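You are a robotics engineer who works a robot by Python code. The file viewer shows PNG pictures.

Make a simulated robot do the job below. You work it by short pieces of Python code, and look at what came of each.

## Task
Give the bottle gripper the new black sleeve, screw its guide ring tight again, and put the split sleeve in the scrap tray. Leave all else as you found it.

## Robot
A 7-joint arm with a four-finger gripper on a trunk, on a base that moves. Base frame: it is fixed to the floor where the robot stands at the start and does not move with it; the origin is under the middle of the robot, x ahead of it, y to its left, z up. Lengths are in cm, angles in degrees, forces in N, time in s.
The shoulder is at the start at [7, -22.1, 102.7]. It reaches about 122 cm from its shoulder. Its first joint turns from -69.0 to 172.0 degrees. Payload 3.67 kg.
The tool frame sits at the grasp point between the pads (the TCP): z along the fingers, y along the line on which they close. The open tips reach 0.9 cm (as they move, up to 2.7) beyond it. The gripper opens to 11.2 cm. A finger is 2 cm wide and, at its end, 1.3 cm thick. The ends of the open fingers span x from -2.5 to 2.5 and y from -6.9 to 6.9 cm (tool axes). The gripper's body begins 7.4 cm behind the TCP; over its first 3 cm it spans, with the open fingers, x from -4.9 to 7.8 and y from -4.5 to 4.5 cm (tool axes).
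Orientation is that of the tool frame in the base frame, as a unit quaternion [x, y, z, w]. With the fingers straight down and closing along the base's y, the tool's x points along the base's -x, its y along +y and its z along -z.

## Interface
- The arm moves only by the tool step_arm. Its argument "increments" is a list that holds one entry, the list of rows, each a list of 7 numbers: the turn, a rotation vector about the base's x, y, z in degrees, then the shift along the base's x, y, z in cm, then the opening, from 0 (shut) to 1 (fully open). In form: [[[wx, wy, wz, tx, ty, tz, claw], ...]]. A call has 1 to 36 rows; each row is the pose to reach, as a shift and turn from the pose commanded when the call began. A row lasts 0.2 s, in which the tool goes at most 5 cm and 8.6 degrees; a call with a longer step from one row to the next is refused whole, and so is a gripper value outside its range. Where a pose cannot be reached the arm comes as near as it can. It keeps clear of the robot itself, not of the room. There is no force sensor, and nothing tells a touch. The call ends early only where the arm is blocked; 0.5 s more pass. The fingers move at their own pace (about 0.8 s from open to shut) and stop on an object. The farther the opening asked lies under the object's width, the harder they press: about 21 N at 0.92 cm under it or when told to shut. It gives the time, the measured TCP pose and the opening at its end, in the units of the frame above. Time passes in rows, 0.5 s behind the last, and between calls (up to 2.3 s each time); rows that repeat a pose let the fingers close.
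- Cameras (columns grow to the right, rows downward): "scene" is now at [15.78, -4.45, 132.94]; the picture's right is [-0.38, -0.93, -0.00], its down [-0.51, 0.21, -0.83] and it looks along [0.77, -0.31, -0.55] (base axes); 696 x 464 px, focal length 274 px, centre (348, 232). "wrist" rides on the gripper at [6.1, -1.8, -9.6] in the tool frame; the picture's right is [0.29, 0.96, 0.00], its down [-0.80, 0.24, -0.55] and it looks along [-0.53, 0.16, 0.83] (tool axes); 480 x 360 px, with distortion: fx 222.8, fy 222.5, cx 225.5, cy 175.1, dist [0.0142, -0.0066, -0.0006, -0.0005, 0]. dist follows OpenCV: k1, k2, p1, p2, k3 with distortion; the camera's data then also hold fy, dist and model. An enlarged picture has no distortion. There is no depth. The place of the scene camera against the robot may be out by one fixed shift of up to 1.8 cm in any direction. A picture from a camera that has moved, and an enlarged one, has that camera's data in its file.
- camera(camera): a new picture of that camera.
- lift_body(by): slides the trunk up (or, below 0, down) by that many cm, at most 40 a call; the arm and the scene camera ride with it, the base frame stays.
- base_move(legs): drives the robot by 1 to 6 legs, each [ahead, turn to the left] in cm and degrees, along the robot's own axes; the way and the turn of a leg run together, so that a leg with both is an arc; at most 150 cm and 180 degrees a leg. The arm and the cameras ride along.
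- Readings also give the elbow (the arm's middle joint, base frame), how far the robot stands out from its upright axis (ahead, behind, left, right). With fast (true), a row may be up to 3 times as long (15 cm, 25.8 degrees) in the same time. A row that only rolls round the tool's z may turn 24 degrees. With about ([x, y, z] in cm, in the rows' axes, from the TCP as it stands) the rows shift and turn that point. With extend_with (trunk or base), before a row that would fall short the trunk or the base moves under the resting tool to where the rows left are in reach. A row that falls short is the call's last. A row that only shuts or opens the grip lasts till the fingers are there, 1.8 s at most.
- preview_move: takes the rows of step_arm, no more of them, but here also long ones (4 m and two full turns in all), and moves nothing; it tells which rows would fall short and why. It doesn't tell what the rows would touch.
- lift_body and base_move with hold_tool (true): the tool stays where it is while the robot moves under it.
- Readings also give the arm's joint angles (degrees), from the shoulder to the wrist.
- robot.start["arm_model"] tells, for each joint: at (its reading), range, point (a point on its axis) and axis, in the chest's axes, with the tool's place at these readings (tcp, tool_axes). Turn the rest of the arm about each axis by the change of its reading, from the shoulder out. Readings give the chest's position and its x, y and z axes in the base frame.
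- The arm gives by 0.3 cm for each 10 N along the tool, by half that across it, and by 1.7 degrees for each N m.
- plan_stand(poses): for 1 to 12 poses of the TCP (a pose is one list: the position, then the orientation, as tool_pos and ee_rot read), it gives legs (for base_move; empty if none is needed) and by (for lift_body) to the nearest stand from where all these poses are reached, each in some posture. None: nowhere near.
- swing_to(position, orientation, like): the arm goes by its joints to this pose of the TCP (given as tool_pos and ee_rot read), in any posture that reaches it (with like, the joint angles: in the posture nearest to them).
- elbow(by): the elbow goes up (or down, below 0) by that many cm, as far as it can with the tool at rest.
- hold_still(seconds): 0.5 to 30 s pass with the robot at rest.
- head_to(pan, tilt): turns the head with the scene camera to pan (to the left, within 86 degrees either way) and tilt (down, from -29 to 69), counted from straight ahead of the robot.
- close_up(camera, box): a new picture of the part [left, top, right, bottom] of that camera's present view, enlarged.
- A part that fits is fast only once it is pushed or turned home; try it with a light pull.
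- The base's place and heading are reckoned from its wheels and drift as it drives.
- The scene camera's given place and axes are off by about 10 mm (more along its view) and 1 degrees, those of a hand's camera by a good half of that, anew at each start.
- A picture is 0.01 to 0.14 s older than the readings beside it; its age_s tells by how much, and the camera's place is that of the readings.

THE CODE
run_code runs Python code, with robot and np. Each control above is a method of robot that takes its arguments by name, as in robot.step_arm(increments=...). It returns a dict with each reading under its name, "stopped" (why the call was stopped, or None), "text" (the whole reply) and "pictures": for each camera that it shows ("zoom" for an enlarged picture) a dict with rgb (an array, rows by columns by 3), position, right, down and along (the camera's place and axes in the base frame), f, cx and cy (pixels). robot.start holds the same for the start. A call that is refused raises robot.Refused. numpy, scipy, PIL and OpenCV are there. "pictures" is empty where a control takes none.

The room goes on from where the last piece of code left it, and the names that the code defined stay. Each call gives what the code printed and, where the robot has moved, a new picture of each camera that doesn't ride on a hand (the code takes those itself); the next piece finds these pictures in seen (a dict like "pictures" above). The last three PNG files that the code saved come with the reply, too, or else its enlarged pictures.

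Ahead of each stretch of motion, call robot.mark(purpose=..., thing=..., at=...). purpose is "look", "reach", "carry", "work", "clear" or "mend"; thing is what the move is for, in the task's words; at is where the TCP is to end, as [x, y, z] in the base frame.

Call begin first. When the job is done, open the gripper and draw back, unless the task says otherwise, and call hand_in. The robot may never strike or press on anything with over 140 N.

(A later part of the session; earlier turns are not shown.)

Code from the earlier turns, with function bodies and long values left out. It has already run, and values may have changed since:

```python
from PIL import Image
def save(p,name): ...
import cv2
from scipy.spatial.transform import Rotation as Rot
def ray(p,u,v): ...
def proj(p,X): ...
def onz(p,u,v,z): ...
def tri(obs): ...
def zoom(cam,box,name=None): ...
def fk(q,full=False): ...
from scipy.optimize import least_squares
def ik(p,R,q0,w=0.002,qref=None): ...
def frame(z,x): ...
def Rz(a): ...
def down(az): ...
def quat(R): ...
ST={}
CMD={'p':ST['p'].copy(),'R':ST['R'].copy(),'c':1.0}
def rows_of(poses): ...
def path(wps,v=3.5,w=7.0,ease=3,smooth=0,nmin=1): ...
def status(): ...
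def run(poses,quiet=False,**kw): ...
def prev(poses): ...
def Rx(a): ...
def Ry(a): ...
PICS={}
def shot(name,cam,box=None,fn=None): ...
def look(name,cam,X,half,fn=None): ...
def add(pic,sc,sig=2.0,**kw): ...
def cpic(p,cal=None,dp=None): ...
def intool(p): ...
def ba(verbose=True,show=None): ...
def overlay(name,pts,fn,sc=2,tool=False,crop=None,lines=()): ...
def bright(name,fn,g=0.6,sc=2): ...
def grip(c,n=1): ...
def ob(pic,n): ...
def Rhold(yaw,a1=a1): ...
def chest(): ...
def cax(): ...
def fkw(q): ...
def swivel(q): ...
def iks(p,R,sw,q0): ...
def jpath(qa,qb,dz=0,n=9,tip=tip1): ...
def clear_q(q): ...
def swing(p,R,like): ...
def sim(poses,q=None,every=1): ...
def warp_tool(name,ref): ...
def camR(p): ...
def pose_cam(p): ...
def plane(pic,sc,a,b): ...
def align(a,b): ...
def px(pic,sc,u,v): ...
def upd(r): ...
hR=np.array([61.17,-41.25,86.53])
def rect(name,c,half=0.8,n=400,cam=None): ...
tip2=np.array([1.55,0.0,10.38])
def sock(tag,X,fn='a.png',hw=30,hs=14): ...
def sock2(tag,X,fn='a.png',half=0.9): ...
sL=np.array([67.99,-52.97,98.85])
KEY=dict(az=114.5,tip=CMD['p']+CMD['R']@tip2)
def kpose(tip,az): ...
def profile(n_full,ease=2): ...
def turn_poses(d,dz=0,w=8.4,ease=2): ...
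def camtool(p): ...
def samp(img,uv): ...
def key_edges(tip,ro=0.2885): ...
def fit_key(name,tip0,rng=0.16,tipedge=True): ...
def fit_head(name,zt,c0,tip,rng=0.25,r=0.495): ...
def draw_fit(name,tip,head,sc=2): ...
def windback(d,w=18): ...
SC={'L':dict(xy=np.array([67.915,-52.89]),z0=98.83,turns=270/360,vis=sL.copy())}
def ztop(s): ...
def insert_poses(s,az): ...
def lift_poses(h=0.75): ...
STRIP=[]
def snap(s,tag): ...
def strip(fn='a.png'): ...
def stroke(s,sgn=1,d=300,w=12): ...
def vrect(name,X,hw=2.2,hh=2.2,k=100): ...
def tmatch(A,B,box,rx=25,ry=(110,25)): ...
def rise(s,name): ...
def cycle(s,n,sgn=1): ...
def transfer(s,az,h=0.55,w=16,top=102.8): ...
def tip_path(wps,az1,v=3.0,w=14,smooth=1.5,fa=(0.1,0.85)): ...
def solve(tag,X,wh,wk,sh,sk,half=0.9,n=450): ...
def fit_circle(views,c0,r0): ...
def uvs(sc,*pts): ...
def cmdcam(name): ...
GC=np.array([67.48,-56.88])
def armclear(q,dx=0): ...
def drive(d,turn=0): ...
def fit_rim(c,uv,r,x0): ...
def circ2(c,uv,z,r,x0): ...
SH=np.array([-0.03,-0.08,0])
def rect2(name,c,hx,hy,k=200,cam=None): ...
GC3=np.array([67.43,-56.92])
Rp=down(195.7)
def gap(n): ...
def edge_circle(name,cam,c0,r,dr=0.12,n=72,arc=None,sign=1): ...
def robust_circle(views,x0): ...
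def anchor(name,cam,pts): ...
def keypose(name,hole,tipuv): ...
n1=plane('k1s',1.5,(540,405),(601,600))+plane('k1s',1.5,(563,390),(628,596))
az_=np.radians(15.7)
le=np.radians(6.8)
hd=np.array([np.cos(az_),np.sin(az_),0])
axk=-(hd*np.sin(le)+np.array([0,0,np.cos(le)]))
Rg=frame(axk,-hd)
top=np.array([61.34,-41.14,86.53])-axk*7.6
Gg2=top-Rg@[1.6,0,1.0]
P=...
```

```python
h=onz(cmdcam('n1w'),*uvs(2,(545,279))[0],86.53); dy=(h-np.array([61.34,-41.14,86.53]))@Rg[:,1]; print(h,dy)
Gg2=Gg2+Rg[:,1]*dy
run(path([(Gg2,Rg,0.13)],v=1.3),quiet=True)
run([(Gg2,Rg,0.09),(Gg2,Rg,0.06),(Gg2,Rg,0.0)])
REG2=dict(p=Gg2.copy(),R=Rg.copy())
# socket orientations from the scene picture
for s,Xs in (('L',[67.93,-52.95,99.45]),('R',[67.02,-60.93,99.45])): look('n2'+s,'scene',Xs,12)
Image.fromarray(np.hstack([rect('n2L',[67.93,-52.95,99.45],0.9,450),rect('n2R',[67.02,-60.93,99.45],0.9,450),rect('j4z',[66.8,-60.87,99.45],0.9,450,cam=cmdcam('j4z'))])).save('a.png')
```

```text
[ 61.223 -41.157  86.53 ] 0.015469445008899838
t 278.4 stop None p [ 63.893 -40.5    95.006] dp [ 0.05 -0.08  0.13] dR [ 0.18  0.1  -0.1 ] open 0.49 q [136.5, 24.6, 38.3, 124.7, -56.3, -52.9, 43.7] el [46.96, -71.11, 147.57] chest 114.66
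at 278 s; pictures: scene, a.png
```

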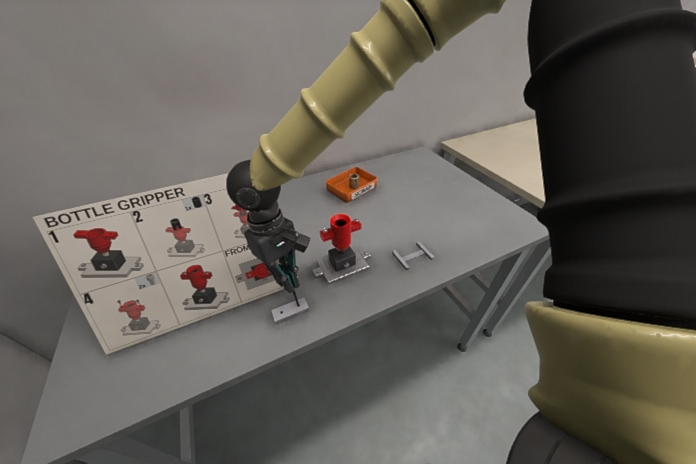

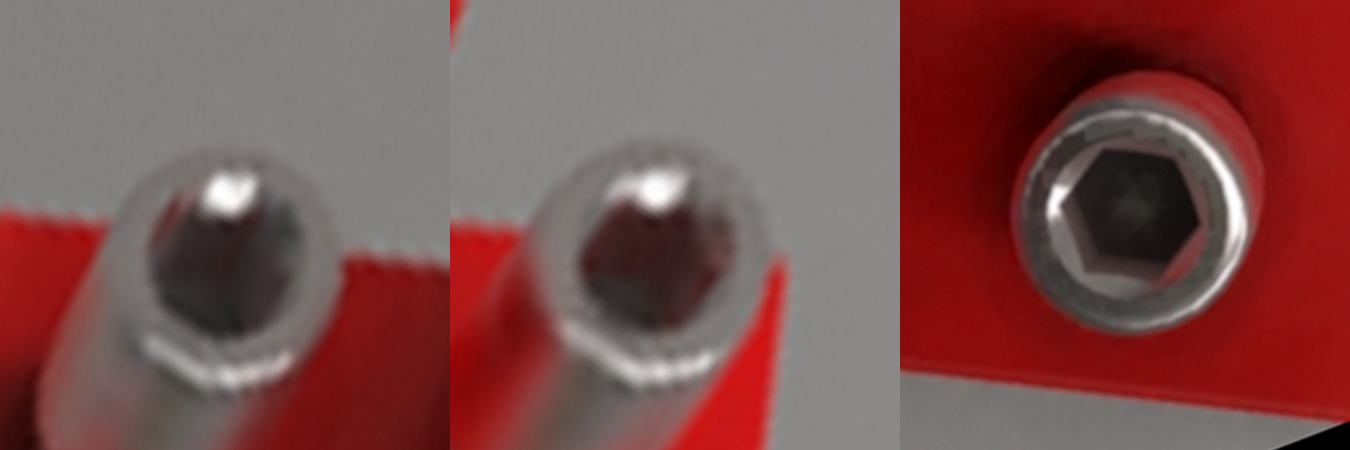

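```python
SC['L'].update(xy=SC['L']['xy']+SH[:2],turns=3.9,vis=np.array([67.95,-53.0,98.85])); SC['R'].update(xy=SC['R']['xy']+SH[:2],turns=3.9,vis=np.array([67.03,-60.98,98.85]))
P1=[(Gg2-d*axk,Rg,0.0) for d in (0.3,1.0,2.1)]
t1=Gg2-3.5*axk+Rg@tip2; KEY.update(tip=t1,az=195.7)
P2=tip_path([[62.3,-43,96],[65.5,-49.5,103],np.r_[SC['L']['xy'],103],np.r_[SC['L']['xy'],ztop('L')+1.0]],384.5,w=18,smooth=1.3)
# blend the lean out over the first rows
P3=[]
for i,(p,R,c) in enumerate(P2):
    f=max(0,1-(i+1)/6); Rl=Rot.from_rotvec(f*Rot.from_matrix(Rg@down(195.7).T).as_rotvec()).as_matrix()@R; P3.append((p+R@tip2-Rl@tip2,Rl,c))
P=P1+[(Gg2-3.3*axk,Rg,0.0)]+P3; print(len(P)); print(np.array([p+R@tip2 for p,R,c in P]).round(1).tolist()); q=sim(P,every=9)
robot.mark(purpose='carry',thing='hex key to the left screw of the guide ring',at=list(map(float,P[-1][0])))
run(P,fast=True); XL=SC['L']['vis']+[0,0,0.55]; sock2('o1',XL,half=1.2)
```

```text
28
[[61.2, -41.2, 85.1], [61.3, -41.1, 85.7], [61.4, -41.1, 86.8], [61.6, -41.1, 88.0], [61.6, -41.1, 88.5], [61.7, -41.3, 89.1], [61.7, -41.5, 90.0], [61.8, -41.8, 91.1], [62.0, -42.1, 92.3], [62.1, -42.4, 93.4], [62.2, -42.6, 94.6], [62.3, -43.0, 95.7], [62.6, -43.6, 96.6], [63.0, -44.4, 97.5], [63.4, -45.1, 98.3], [63.7, -45.9, 99.1], [64.1, -46.7, 100.0], [64.5, -47.5, 100.8], [64.9, -48.2, 101.6], [65.3, -49.0, 102.4], [65.8, -49.9, 102.9], [66.4, -50.8, 103.0], [67.1, -51.8, 103.0], [67.6, -52.6, 102.7], [67.9, -52.9, 102.0], [67.9, -53.0, 101.1], [67.9, -53.0, 100.5], [67.9, -53.0, 100.2]]
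1 [ 64. -40.  95.] [137.  24.  38. 124. -56. -53.  44.] 0.0 [ 47. -71. 148.] 42
10 [ 63. -42. 104.] [144.  31.  42. 127. -57. -57.  32.] 0.0 [ 40. -76. 150.] 46
19 [ 63. -48. 112.] [ 133.   49.   65.  125.  -63.  -83. -108.] 0.0 [ 37. -88. 139.] 71
28 [ 66. -54. 111.] [ 128.   54.   67.  121.  -67.  -87. -149.] 0.0 [ 36. -91. 134.] 77
t 284.5 stop None p [ 66.491 -53.671 110.638] dp [ 0.02 -0.06  0.04] dR [-0.25  0.36 -0.26] open 0.49 q [127.5, 54.4, 67.8, 120.8, -67.3, -87.8, -148.9] el [36.59, -91.07, 133.33] chest 114.59
at 284 s; pictures: scene, a.png
```

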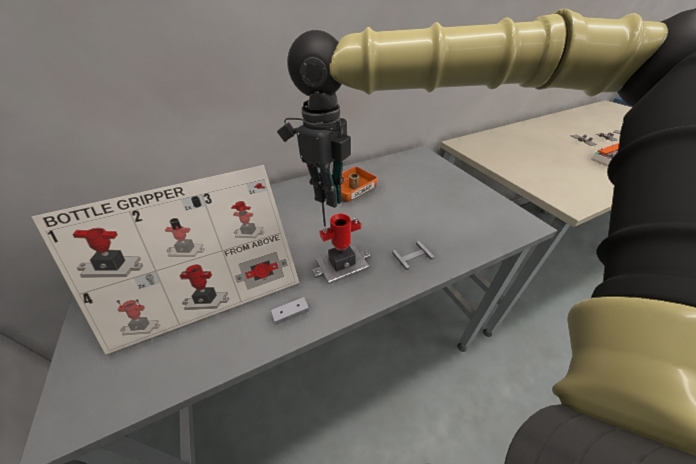

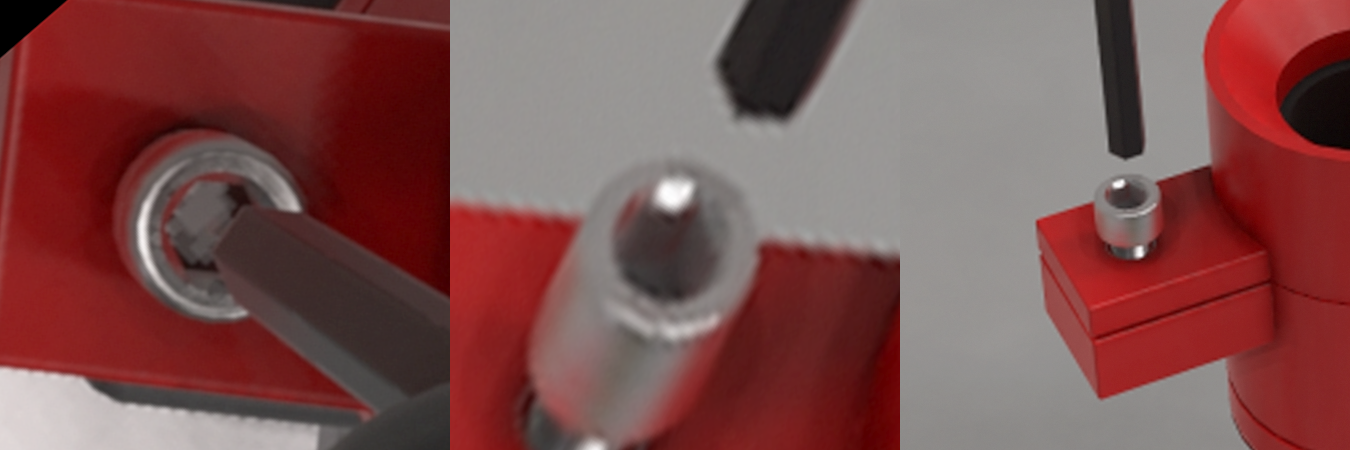

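```python
e=solve('o1',XL,(216,229),(268,256),(671,247),(770,73),half=1.2)
hc=XL+np.array([-(229-225),-(216-225),0])*2.4/450
im=rect('o1w',hc,0.6,700); im=(255*(im/255)**0.7).astype(np.uint8)
for a in np.radians(24.5+60*np.arange(6)): cv2.circle(im,(int(350-0.305/1.2*700*np.sin(a)),int(350-0.305/1.2*700*np.cos(a))),4,(0,255,0),1)
Image.fromarray(im).save('a.png'); print(KEY['tip']-e)
zt_=PICS['o1w']['cp'][2]; c=camtool(PICS['o1w']); k=XL+np.array([-(256-225),-(268-225),0])*2.4/450; uv=proj(cpic(PICS['o1w']),k); o,d=ray(c,*uv); print('tip in tool',o+d*(10.2-o[2])/d[2])
c=camtool(PICS['R2w']); k=sL+[0,0,0.07]+np.array([-(254-225),-(248-225),0])*1.8/450; uv=proj(cpic(PICS['R2w']),k); o,d=ray(c,*uv); print('tip in tool, first grip',o+d*(10.2-o[2])/d[2])
```

```text
tip-hole [-0.023 -0.093  0.926] res [0.017]
[ 67.908 -52.877  99.294]
tip in tool [ 1.629 -0.021 10.2  ]
tip in tool, first grip [ 1.475 -0.046 10.2  ]
at 284 s; pictures: a.png
```

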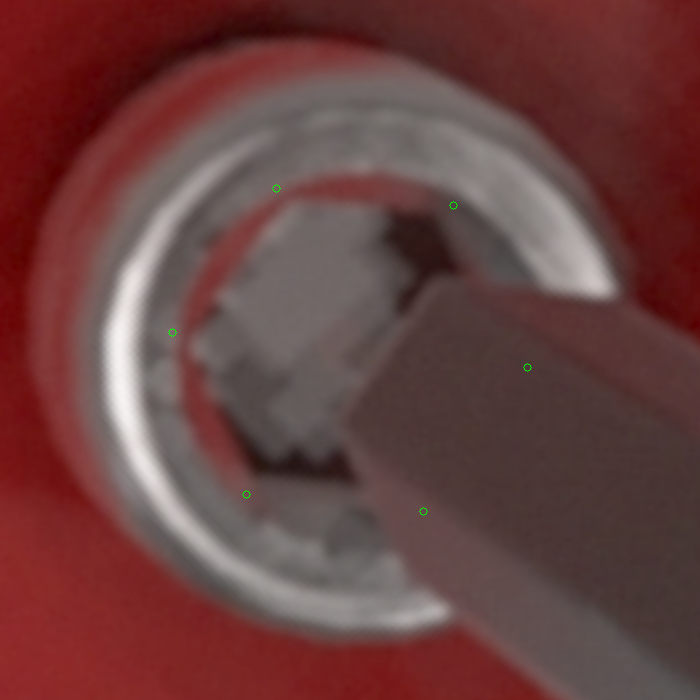

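```python
ims=[]
for n,zt_,ze in (('R2w',99.17,98.5),('o1w',99.49,98.56)):
    c=cmdcam(n); C0=np.array([67.85,-52.95,0])
    a=rect2(n,C0+[0,0,ze],1.5,1.5,150); b=rect2(n,C0+[0,0,zt_],1.5,1.5,150)
    ims.append(np.vstack([a,b]))
Image.fromarray((255*(np.hstack(ims)/255)**0.6).astype(np.uint8)).save('a.png')
```

```text
at 284 s; pictures: a.png
```

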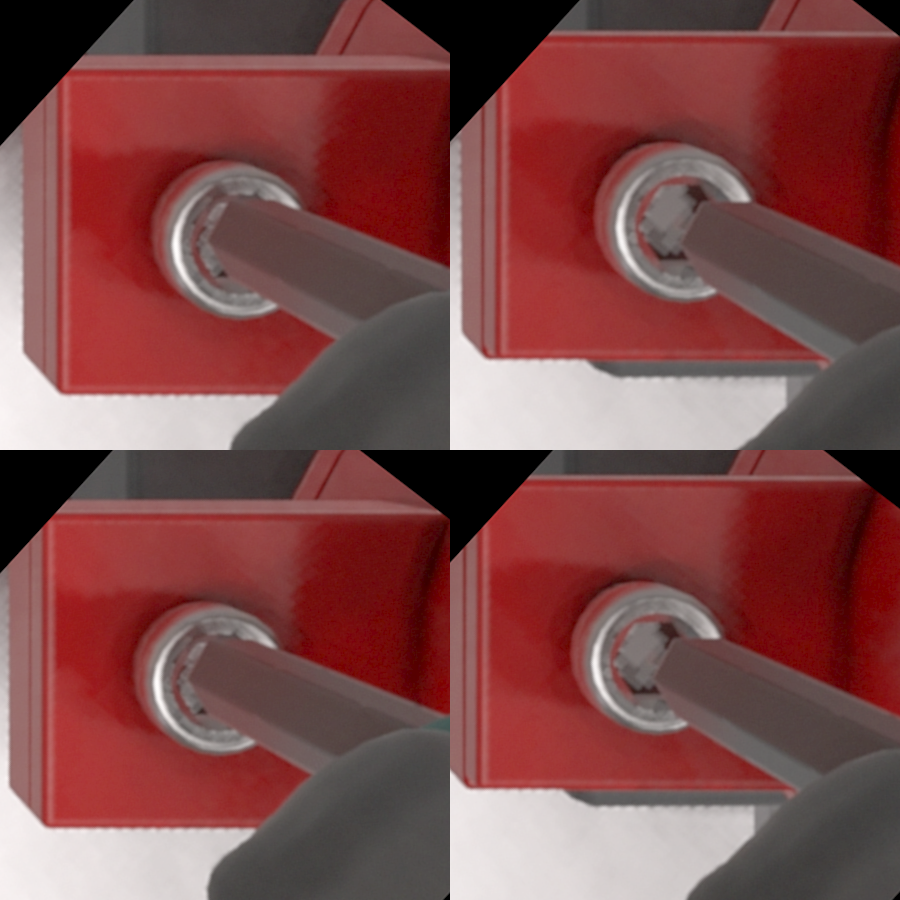

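```python
tgt=KEY['tip']-e
R_=down(384.5); tip2n=np.array([1.68,-0.04,10.38]); dlt=R_@(tip2n-tip2); tip2=tip2n; KEY['tip']=KEY['tip']+dlt
SC['L']['xy']=(tgt+dlt)[:2]; SC['L']['z0']=tgt[2]-0.39; print(SC['L'])
DEPTH=0.43
robot.mark(purpose='work',thing='left screw: screw it in with the hex key, stroke by stroke',at=list(map(float,kpose(np.r_[SC['L']['xy'],ztop('L')-DEPTH],384.5)[0])))
t0=KEY['tip'].copy(); KEY['tip']=np.r_[SC['L']['xy'],t0[2]-0.4]
run([kpose(KEY['tip']+[0,0,0.25],384.5),kpose(KEY['tip'],384.5)]+insert_poses('L',384.5)); snap('L','tLi1'); strip(); sock2('o2',XL,'b.png'); print(rise('L','tLi1s'))
```

```text
{'xy': array([ 68.009, -52.786]), 'z0': np.float64(98.90432895387254), 'turns': 3.9, 'vis': array([ 67.95, -53.  ,  98.85]), 'ref': 'Ps', 'ebox': (110, 350, 260, 410), 'hbox': (165, 245, 275, 295)}
t 286.2 stop None p [ 66.453 -53.584 109.401] dp [-0.04 -0.06  0.16] dR [-0.25  0.39 -0.22] open 0.49 q [126.9, 54.4, 67.1, 121.3, -68.2, -86.8, -148.7] el [36.76, -91.27, 133.37] chest 114.6
(np.float64(0.1), np.float64(0.01), 0.97, 0.8)
at 286 s; pictures: scene, a.png, b.png
```

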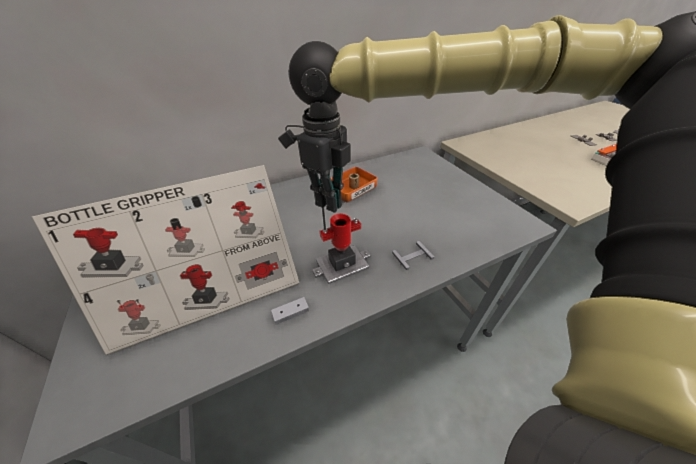

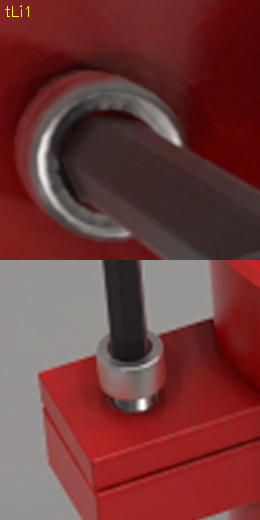

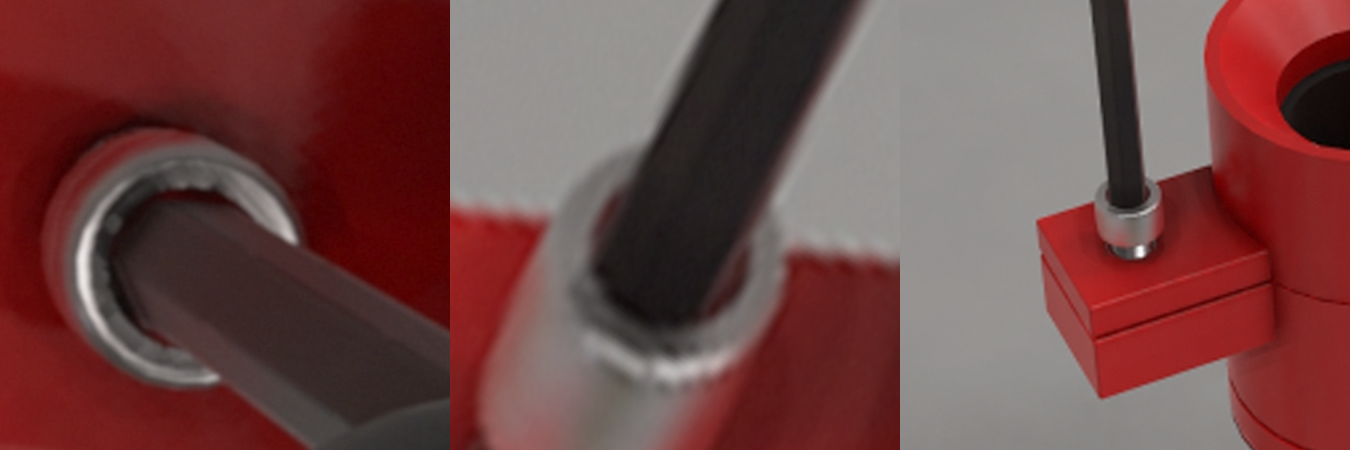

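```python
def rise(s,name):
    d=SC[s]; A=vrect(d['ref'],d['vis']); B=vrect(name,d['vis']); ex=int(round(10*(d['turns']-d.get('refturns',0))))
    e,m1=tmatch(A,B,d['ebox'],ry=(25,25)); x0,y0,x1,y1=d['hbox']
    f=lambda I:cv2.GaussianBlur(np.log(I.astype(np.float32)+10),(0,0),1.5)
    ya=y0+e[1]-ex-13; xa=x0+e[0]-15; res=cv2.matchTemplate(f(B)[ya:ya+(y1-y0)+26,xa:xa+(x1-x0)+30],f(A)[y0:y1,x0:x1],cv2.TM_CCOEFF_NORMED)
    _,m2,_,l=cv2.minMaxLoc(res); h=np.array([l[0]+xa-x0,l[1]+ya-y0]); dd=(h-e)/100
    return round(float(-dd[1]+0.1*d.get('refturns',0)),3),round(float(dd[0]),3),round(m1,2),round(m2,2)
SC['L'].update(ref='tLi1s',refturns=3.9,hbox=(165,205,275,260))
A=vrect('tLi1s',SC['L']['vis']).copy()
for b in (SC['L']['ebox'],SC['L']['hbox']): cv2.rectangle(A,b[:2],b[2:],(0,255,0),1)
P=turn_poses(-306,-0.083,w=9.5,ease=3); SC['L']['turns']-=300/360
run(P,fast=True); snap('L','tLe1'); print(SC['L']['turns'],rise('L','tLe1s')); strip()
Image.fromarray(np.hstack([A,vrect('tLe1s',SC['L']['vis'])])).save('b.png')
```

```text
t 293.8 stop None p [ 67.576 -54.52  109.296] dp [-0.14 -0.08  0.13] dR [ 0.47 -0.09 -0.39] open 0.49 q [158.4, 29.1, 20.8, 119.9, -41.8, -55.4, 133.6] el [31.42, -74.21, 156.42] chest 114.65
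3.0666666666666664 (0.31, 0.0, 0.97, 0.99)
at 294 s; pictures: scene, a.png, b.png
```

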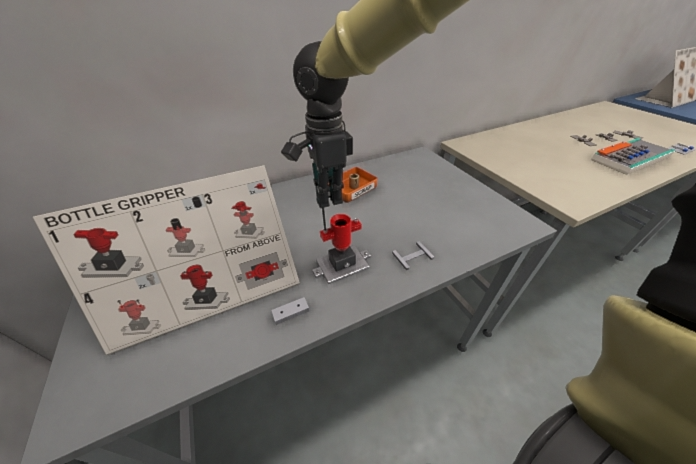

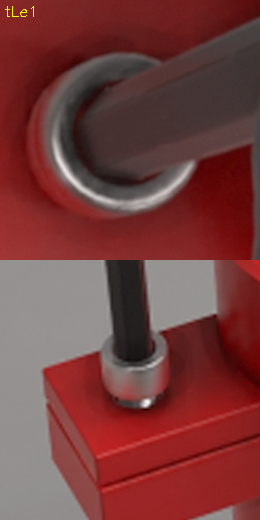

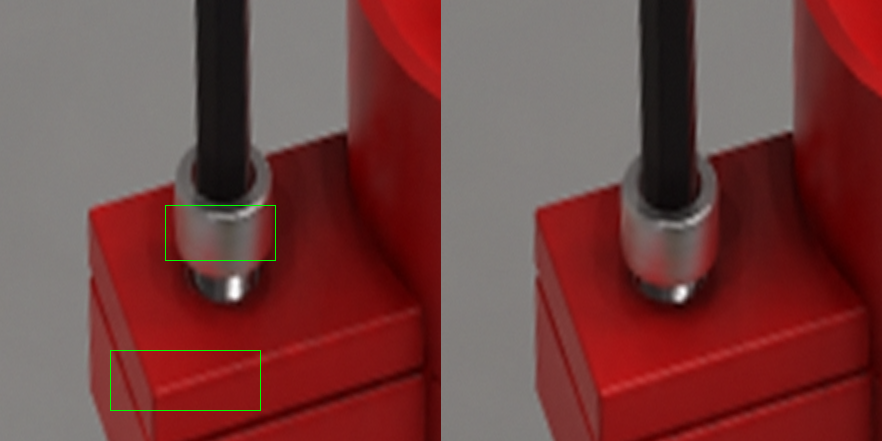

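```python
DEPTH=0.35
t0=KEY['tip'].copy()
run(turn_poses(6,0,w=6,ease=0)+lift_poses(0.85),quiet=True); windback(300); status()
XL=SC['L']['vis']+[0,0,0.45]; sock2('o3',XL); print(KEY,rise('L','o3s'))
```

```text
t 299.3 stop None p [ 66.498 -53.513 110.061] dp [0.   0.01 0.05] dR [-0.21  0.15 -0.08] open 0.49 q [126.7, 54.5, 67.9, 121.2, -68.1, -87.3, -148.6] el [36.55, -91.26, 133.43] chest 114.86
{'az': 384.5, 'tip': array([ 68.009, -52.786,  99.631])} (0.33, 0.01, 0.99, 0.98)
at 299 s; pictures: scene, a.png
```

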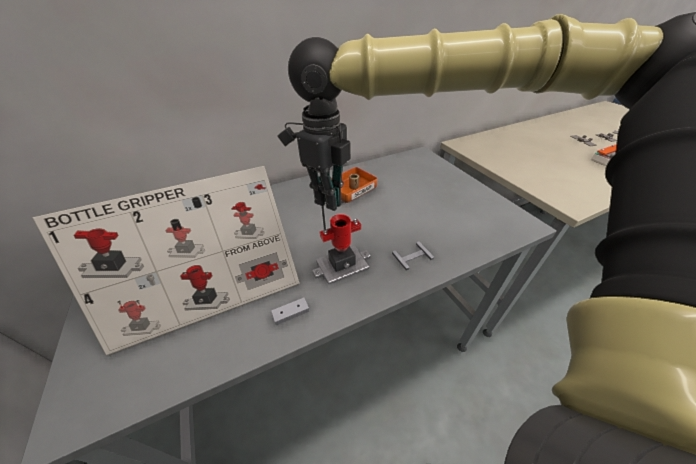

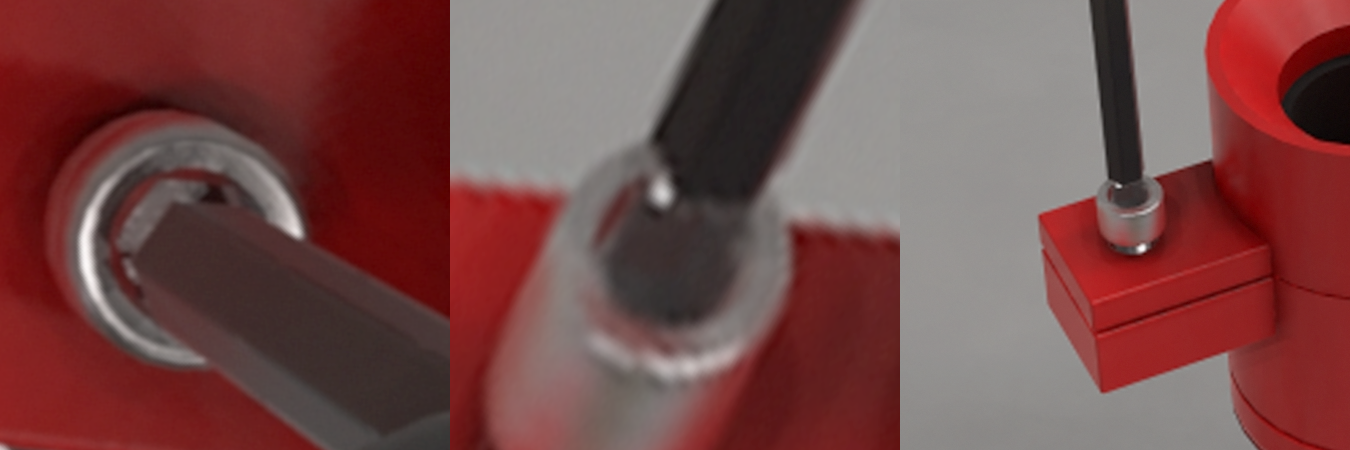

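```python
e=solve('o3',XL,(185,243),(205,268),(673,260),(720,135)); print(KEY['tip']-e,ztop('L'))
SC['L']['xy']=SC['L']['xy']-0.7*e[:2]
run(insert_poses('L',384.5),quiet=True); snap('L','Li2')
for n in (3,4):
    if not cycle('L',n,-1): print('halt'); break
strip()
```

```text
tip-hole [-0.031  0.036  0.516] res [0.021]
[ 68.04  -52.822  99.115] 99.21099562053921
t 307.4 stop None p [ 67.784 -54.524 109.992] dp [-0.13 -0.04  0.08] dR [-0.09 -0.25 -0.01] open 0.49 q [157.2, 32.1, 24.1, 119.5, -45.5, -58.7, 130.6] el [31.43, -76.2, 154.93] chest 114.65
turns 2.23 rise (0.24, 0.01, 0.99, 0.97)
t 319.5 stop None p [ 67.79  -54.497 109.949] dp [-0.12 -0.01  0.12] dR [ 0.12 -0.35 -0.11] open 0.49 q [156.2, 34.0, 26.0, 119.4, -47.2, -60.1, 132.2] el [31.51, -77.77, 153.5] chest 114.58
turns 1.4 rise (0.16, 0.01, 0.99, 0.93)
at 325 s; pictures: scene, a.png
```

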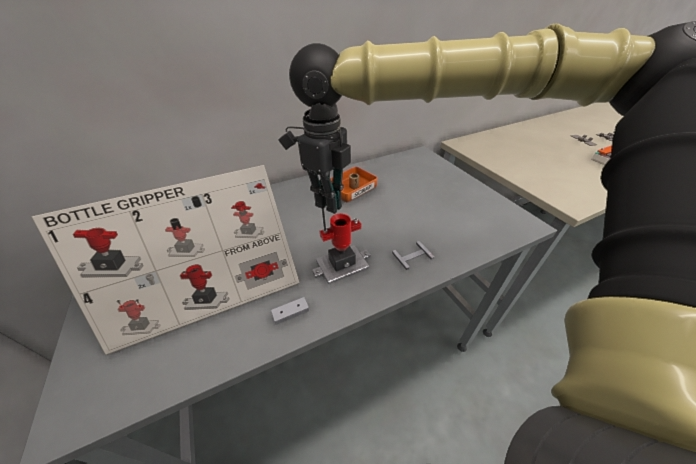

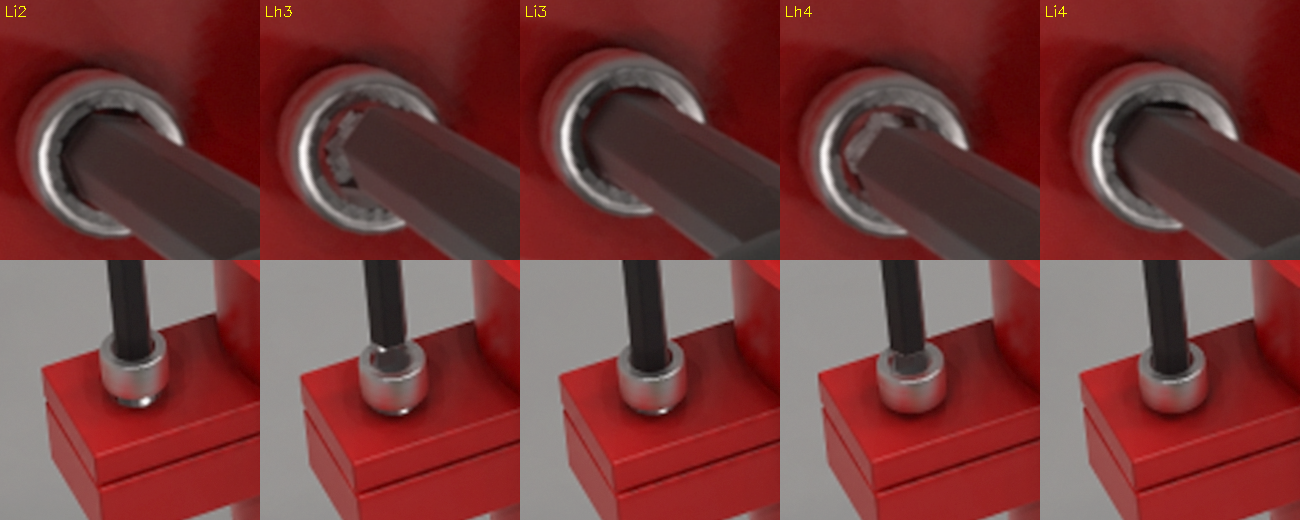

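```python
def twist():
    e=np.degrees(Rot.from_matrix(ST['R']@CMD['R'].T).as_rotvec()); return round(float(e[2]),2),ST['r']['opening']
run(turn_poses(-246,-0.067,w=12),fast=True); SC['L']['turns']-=240/360; snap('L','Le5'); print(SC['L']['turns'],rise('L','Le5s'),twist())
look('p1g','scene',np.r_[GC,99],28); print(gap('p1g')); strip()
Image.fromarray(np.hstack([vrect(n,SC['L']['vis'],1.6,2.0,150) for n in ('Ps','Le5s')])).save('b.png')
```

```text
t 330.1 stop None p [ 69.24  -53.993 108.963] dp [-0.08 -0.1  -0.04] dR [0.   0.14 0.04] open 0.49 q [147.1, 41.5, 37.9, 117.9, -56.3, -68.4, 85.5] el [34.57, -83.33, 147.04] chest 114.75
0.7333333333333328 (0.11, 0.02, 0.98, 0.89) (0.04, 0.49)
{'left': array([-2, -8]), 'right': array([ 0, -2])}
at 330 s; pictures: scene, a.png, b.png
```

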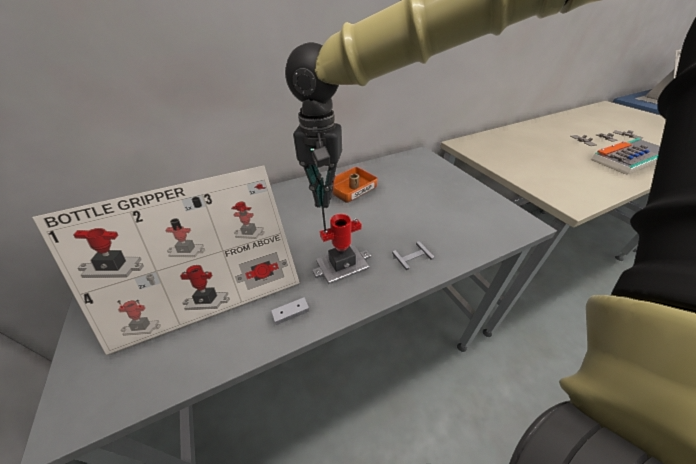

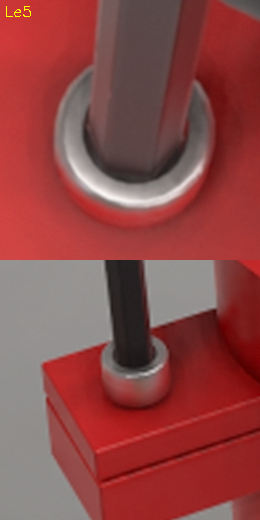

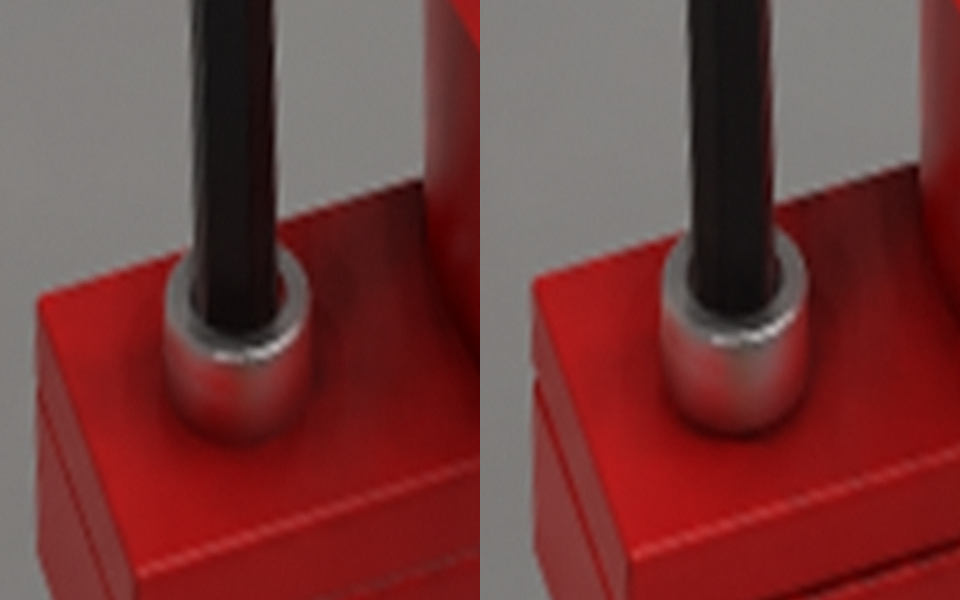

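```python
run(turn_poses(-60,-0.017,w=8)); SC['L']['turns']-=60/360; snap('L','Le6'); print(SC['L']['turns'],rise('L','Le6s'),twist())
look('p2g','scene',np.r_[GC,99],28); print(gap('p2g')); STRIP.clear()
Image.fromarray(np.hstack([vrect(n,SC['L']['vis'],1.6,2.0,150) for n in ('Le5s','Le6s')])).save('b.png')
assert ST['r']['opening']<0.52
SC['L']['az']=84.5
SC['R']['xy']=SC['L']['xy']+[-0.907,-7.989]; SC['R']['z0']=SC['L']['z0']-0.04
robot.mark(purpose='carry',thing='hex key to the right screw of the guide ring',at=list(map(float,kpose(np.r_[SC['R']['xy'],99.9],384.5)[0])))
P=turn_poses(6,0,w=6,ease=0)+lift_poses(0.75)[:2]; KEY['tip']=KEY['tip']-[0,0,0.2]
P+=transfer('R',384.5,h=0.6); run(P,fast=True)
XR=SC['R']['vis']+[0,0,0.55]; sock2('q1',XR)
```

```text
t 332.6 stop None p [ 67.685 -54.445 109.095] dp [-0.05  0.02  0.11] dR [-0.14  0.1   0.18] open 0.49 q [155.2, 34.3, 26.3, 119.8, -48.2, -60.1, 138.8] el [32.54, -78.05, 153.33] chest 114.7
0.5666666666666662 (0.08, 0.01, 0.98, 0.88) (0.18, 0.49)
{'left': array([-1, -8]), 'right': array([ 0, -3])}
t 337.9 stop None p [ 65.542 -61.49  110.168] dp [-0.07  0.04 -0.07] dR [ 0.08  0.01 -0.16] open 0.49 q [127.5, 62.9, 67.3, 120.5, -70.3, -91.5, -156.2] el [31.28, -94.79, 129.75] chest 114.83
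at 338 s; pictures: scene, b.png, a.png
```

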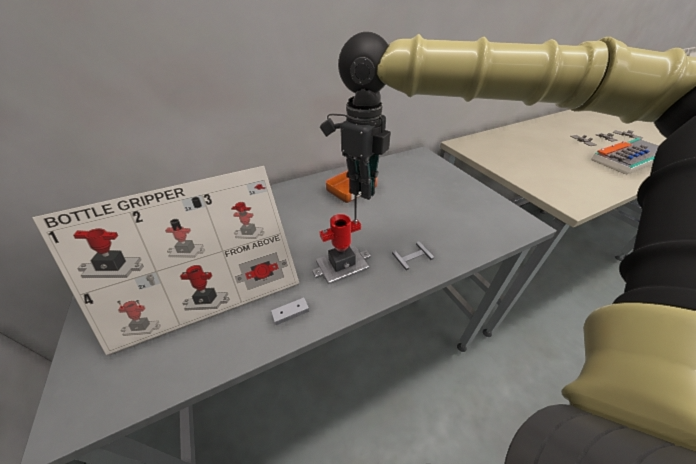

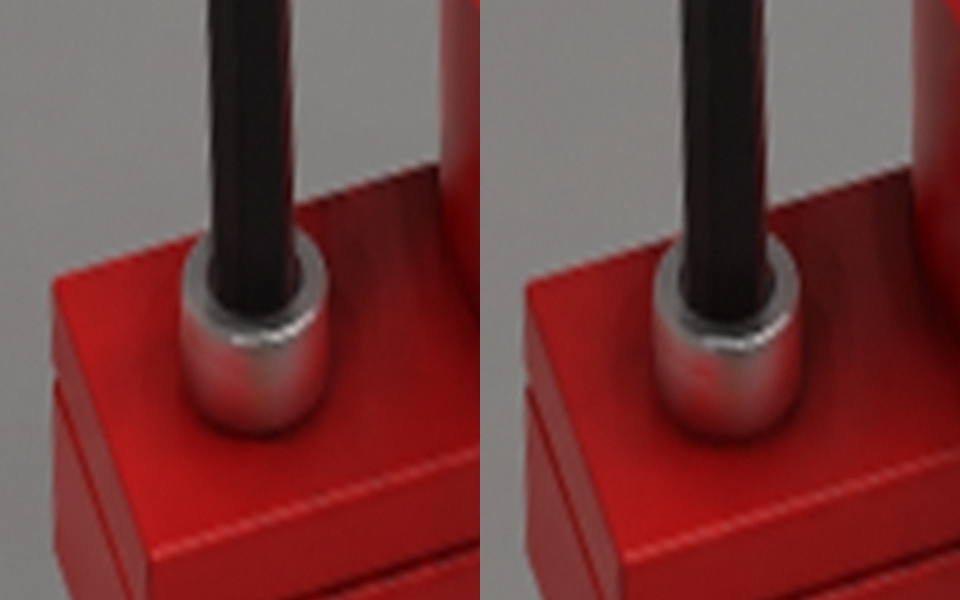

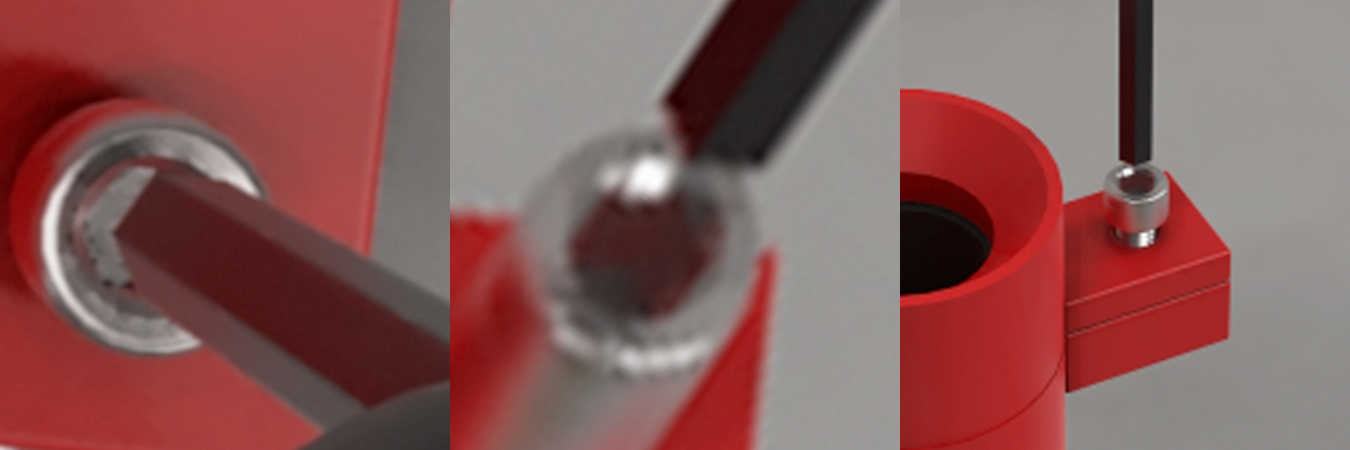

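```python
e=solve('q1',XR,(158,235),(188,236),(643,250),(732,103)); tgt=KEY['tip']-e; print(tgt,ztop('R'))
SC['R']['xy']=tgt[:2]; SC['R']['z0']=tgt[2]-0.39; DEPTH=0.42
robot.mark(purpose='work',thing='right screw: screw it in with the hex key, stroke by stroke, and tighten it',at=list(map(float,kpose(np.r_[SC['R']['xy'],ztop('R')-DEPTH],384.5)[0])))
run(insert_poses('R',384.5)); snap('R','tRi1'); SC['R'].update(ref='tRi1s',refturns=3.9,hbox=(160,195,270,250)); strip()
A=vrect('tRi1s',SC['R']['vis']).copy()
for b in (SC['R']['ebox'],SC['R']['hbox']): cv2.rectangle(A,b[:2],b[2:],(0,255,0),1)
Image.fromarray(A).save('b.png')
```

```text
tip-hole [ 0.066 -0.01   0.521] res [0.007]
[ 67.058 -60.79   99.334] 99.25432895387253
t 339.1 stop None p [ 65.543 -61.494 109.318] dp [-0.    0.03  0.02] dR [ 0.02  0.06 -0.27] open 0.49 q [127.1, 63.0, 66.8, 120.8, -70.9, -90.8, -156.0] el [30.97, -94.61, 129.82] chest 114.83
at 339 s; pictures: scene, a.png, b.png
```

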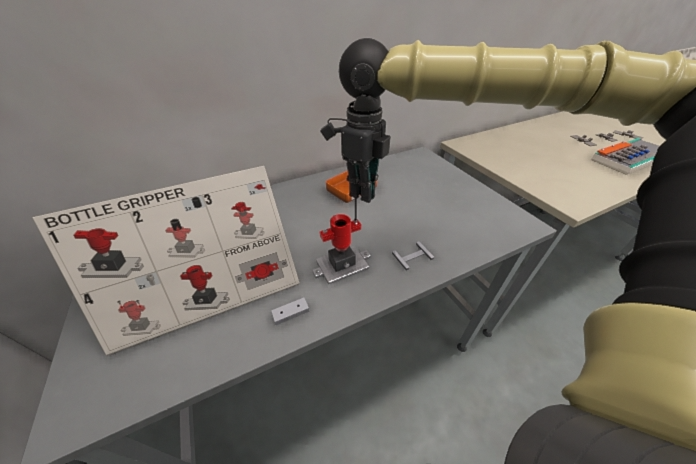

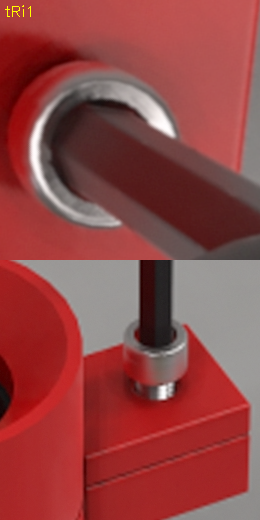

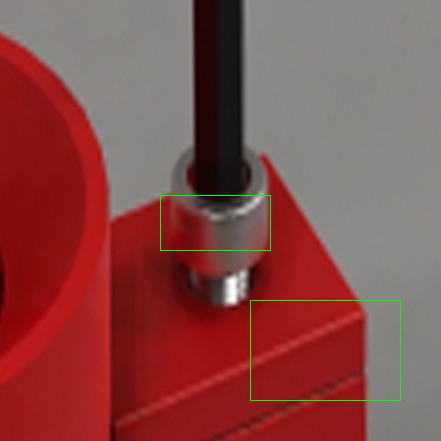

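```python
SC['R']['hbox']=(160,205,270,258)
run(turn_poses(-306,-0.083,w=9.5,ease=3),fast=True); SC['R']['turns']-=300/360; snap('R','tRe1'); r=rise('R','tRe1s'); print(SC['R']['turns'],r,twist())
assert r[0]<0.36
DEPTH=0.36
run(turn_poses(6,0,w=6,ease=0)+lift_poses(0.85),quiet=True); windback(300); status(); STRIP.clear()
XR=SC['R']['vis']+[0,0,0.47]; sock2('q2',XR); print(KEY,rise('R','q2s'))
```

```text
t 346.5 stop None p [ 66.634 -62.455 109.276] dp [-0.13 -0.01  0.07] dR [-0.01 -0.08  0.01] open 0.49 q [152.1, 50.8, 32.6, 119.1, -60.2, -72.9, 140.1] el [28.1, -88.59, 143.52] chest 114.83
3.0666666666666664 (0.31, -0.01, 1.0, 0.99) (0.01, 0.49)
t 351.8 stop None p [ 65.432 -61.588 110.091] dp [-0.11 -0.06  0.03] dR [ 0.14  0.12 -0.34] open 0.49 q [127.1, 63.1, 67.6, 120.5, -70.4, -91.6, -156.0] el [31.12, -95.1, 129.7] chest 114.77
{'az': 384.5, 'tip': array([ 67.058, -60.79 ,  99.681])} (0.32, -0.01, 1.0, 0.98)
at 352 s; pictures: scene, a.png
```

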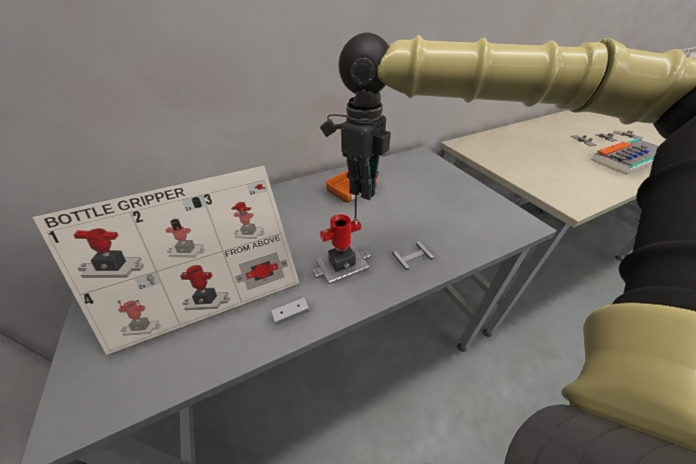

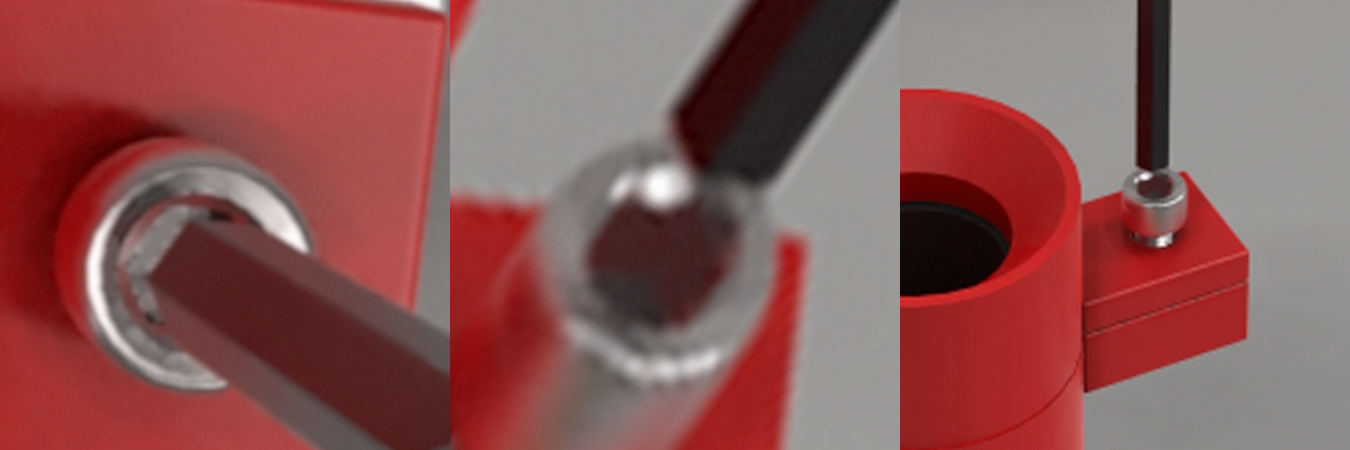

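```python
e=solve('q2',XR,(202,271),(222,283),(657,261),(738,120)); print(KEY['tip']-e,ztop('R'))
SC['R']['xy']=SC['R']['xy']-0.6*e[:2]; SC['R']['z0']-=0.03
run(insert_poses('R',384.5),quiet=True); snap('R','Ri2')
for n in (3,4,5):
    if not cycle('R',n,-1): print('halt'); break
strip(); print(SC['R']['turns'],twist())
```

```text
tip-hole [0.02  0.031 0.542] res [0.01]
[ 67.038 -60.821  99.139] 99.2503119507921
t 360.2 stop None p [ 66.749 -62.51  109.975] dp [-0.18 -0.03  0.07] dR [-0.32 -0.24 -0.1 ] open 0.49 q [150.9, 52.1, 35.6, 118.6, -61.1, -75.5, 135.1] el [28.39, -89.59, 142.23] chest 114.58
turns 2.23 rise (0.23, -0.01, 1.0, 0.98)
t 372.7 stop None p [ 66.823 -62.693 109.859] dp [-0.1  -0.21  0.04] dR [ 0.23 -0.16 -0.33] open 0.49 q [150.0, 53.1, 36.7, 118.6, -61.5, -76.0, 135.5] el [28.37, -90.17, 141.96] chest 114.67
turns 1.4 rise (0.15, -0.02, 1.0, 0.95)
t 385.1 stop None p [ 66.918 -62.628 109.834] dp [-0.01 -0.14  0.09] dR [-0.    0.08 -0.2 ] open 0.49 q [148.7, 53.8, 38.4, 118.6, -62.3, -77.1, 135.9] el [28.97, -90.82, 140.96] chest 114.75
turns 0.57 rise (0.08, -0.01, 1.0, 0.92)
0.5666666666666661 (0.01, 0.49)
at 391 s; pictures: scene, a.png, b.png
```

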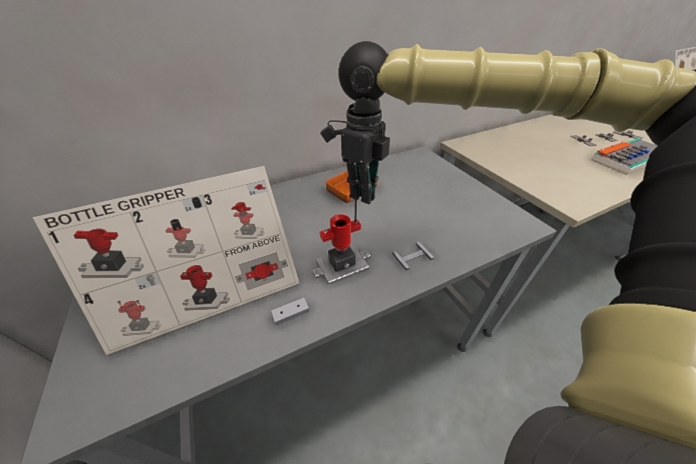

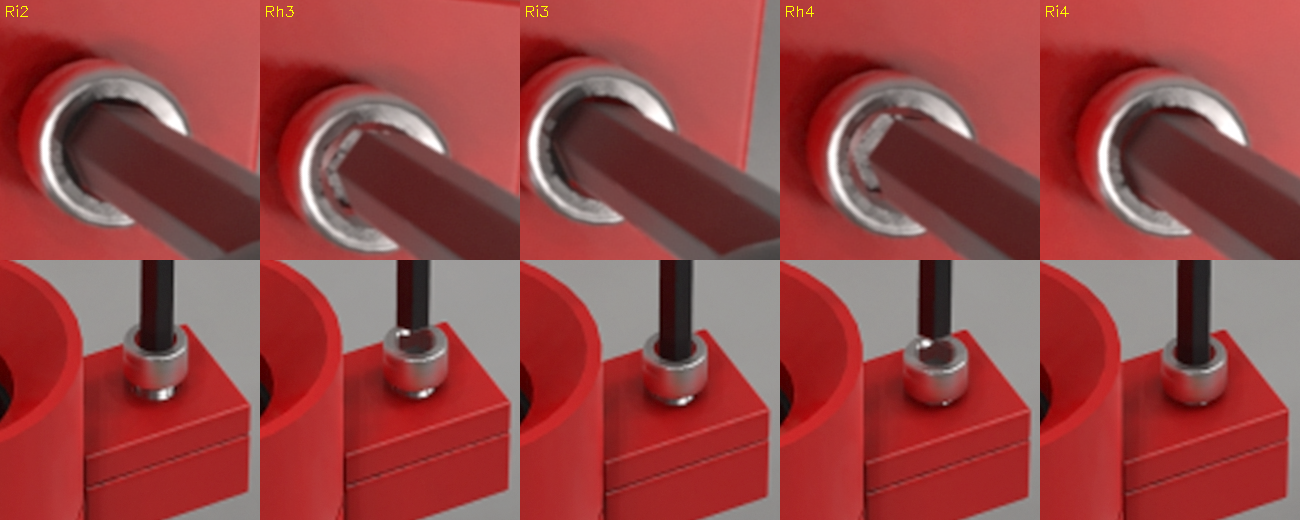

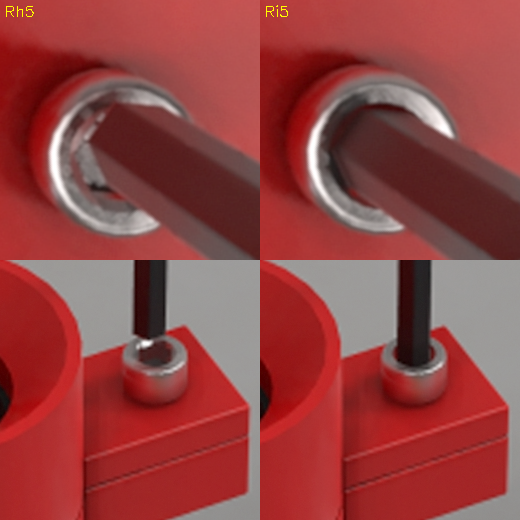

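```python
def tstep(s,d,w=7.5):
    P=turn_poses(-d,-d/3600,w=w,ease=1 if d>20 else 0); SC[s]['turns']-=d/360; ok=run(P,quiet=True); tw=twist()
    print('az',round(KEY['az'],1),'turns',round(SC[s]['turns'],3),'twist',tw,'j7',ST['r']['joint angles'][6],'dp',(ST['p']-CMD['p']).round(2)); return ok,tw
SC['R']['turns']+=6/360
ok,tw=tstep('R',126,w=8.4)
while ok and tw[0]<0.6 and tw[1]<0.53 and KEY['az']>85:
    ok,tw=tstep('R',15)
snap('R','Rt1'); print(rise('R','Rt1s')); strip(); look('r1g','scene',np.r_[GC,99],28); print(gap('r1g'))
Image.fromarray(np.hstack([vrect(n,SC['R']['vis'],1.6,2.0,150) for n in ('Ri1s','Ri5s','Rt1s')])).save('b.png')
```

```text
az 258.5 turns 0.233 twist (-0.43, 0.49) j7 -29.7 dp [-0.02 -0.05 -0.01]
az 243.5 turns 0.192 twist (-0.26, 0.49) j7 -15.4 dp [-0.02 -0.05  0.04]
az 228.5 turns 0.15 twist (-0.09, 0.49) j7 -1.3 dp [ 0.08 -0.01  0.01]
az 213.5 turns 0.108 twist (-0.24, 0.49) j7 13.0 dp [0.06 0.01 0.07]
az 198.5 turns 0.067 twist (0.06, 0.49) j7 26.9 dp [ 0.05 -0.04  0.07]
az 183.5 turns 0.025 twist (-0.26, 0.49) j7 41.4 dp [ 0.   -0.06  0.03]
az 168.5 turns -0.017 twist (0.03, 0.49) j7 55.3 dp [ 0.02 -0.07  0.01]
az 153.5 turns -0.058 twist (-0.07, 0.49) j7 70.0 dp [-0.08 -0.06  0.1 ]
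az 138.5 turns -0.1 twist (0.12, 0.49) j7 84.0 dp [ 0.06 -0.16  0.02]
az 123.5 turns -0.142 twist (0.11, 0.49) j7 98.5 dp [-0.04 -0.01  0.05]
az 108.5 turns -0.183 twist (0.46, 0.49) j7 112.8 dp [-0.17 -0.02  0.02]
az 93.5 turns -0.225 twist (0.95, 0.53) j7 127.0 dp [-0.04  0.02  0.11]
(0.0, -0.02, 1.0, 0.89)
{'left': array([-1, -9]), 'right': array([ 0, -2])}
at 403 s; pictures: scene, a.png, b.png
```

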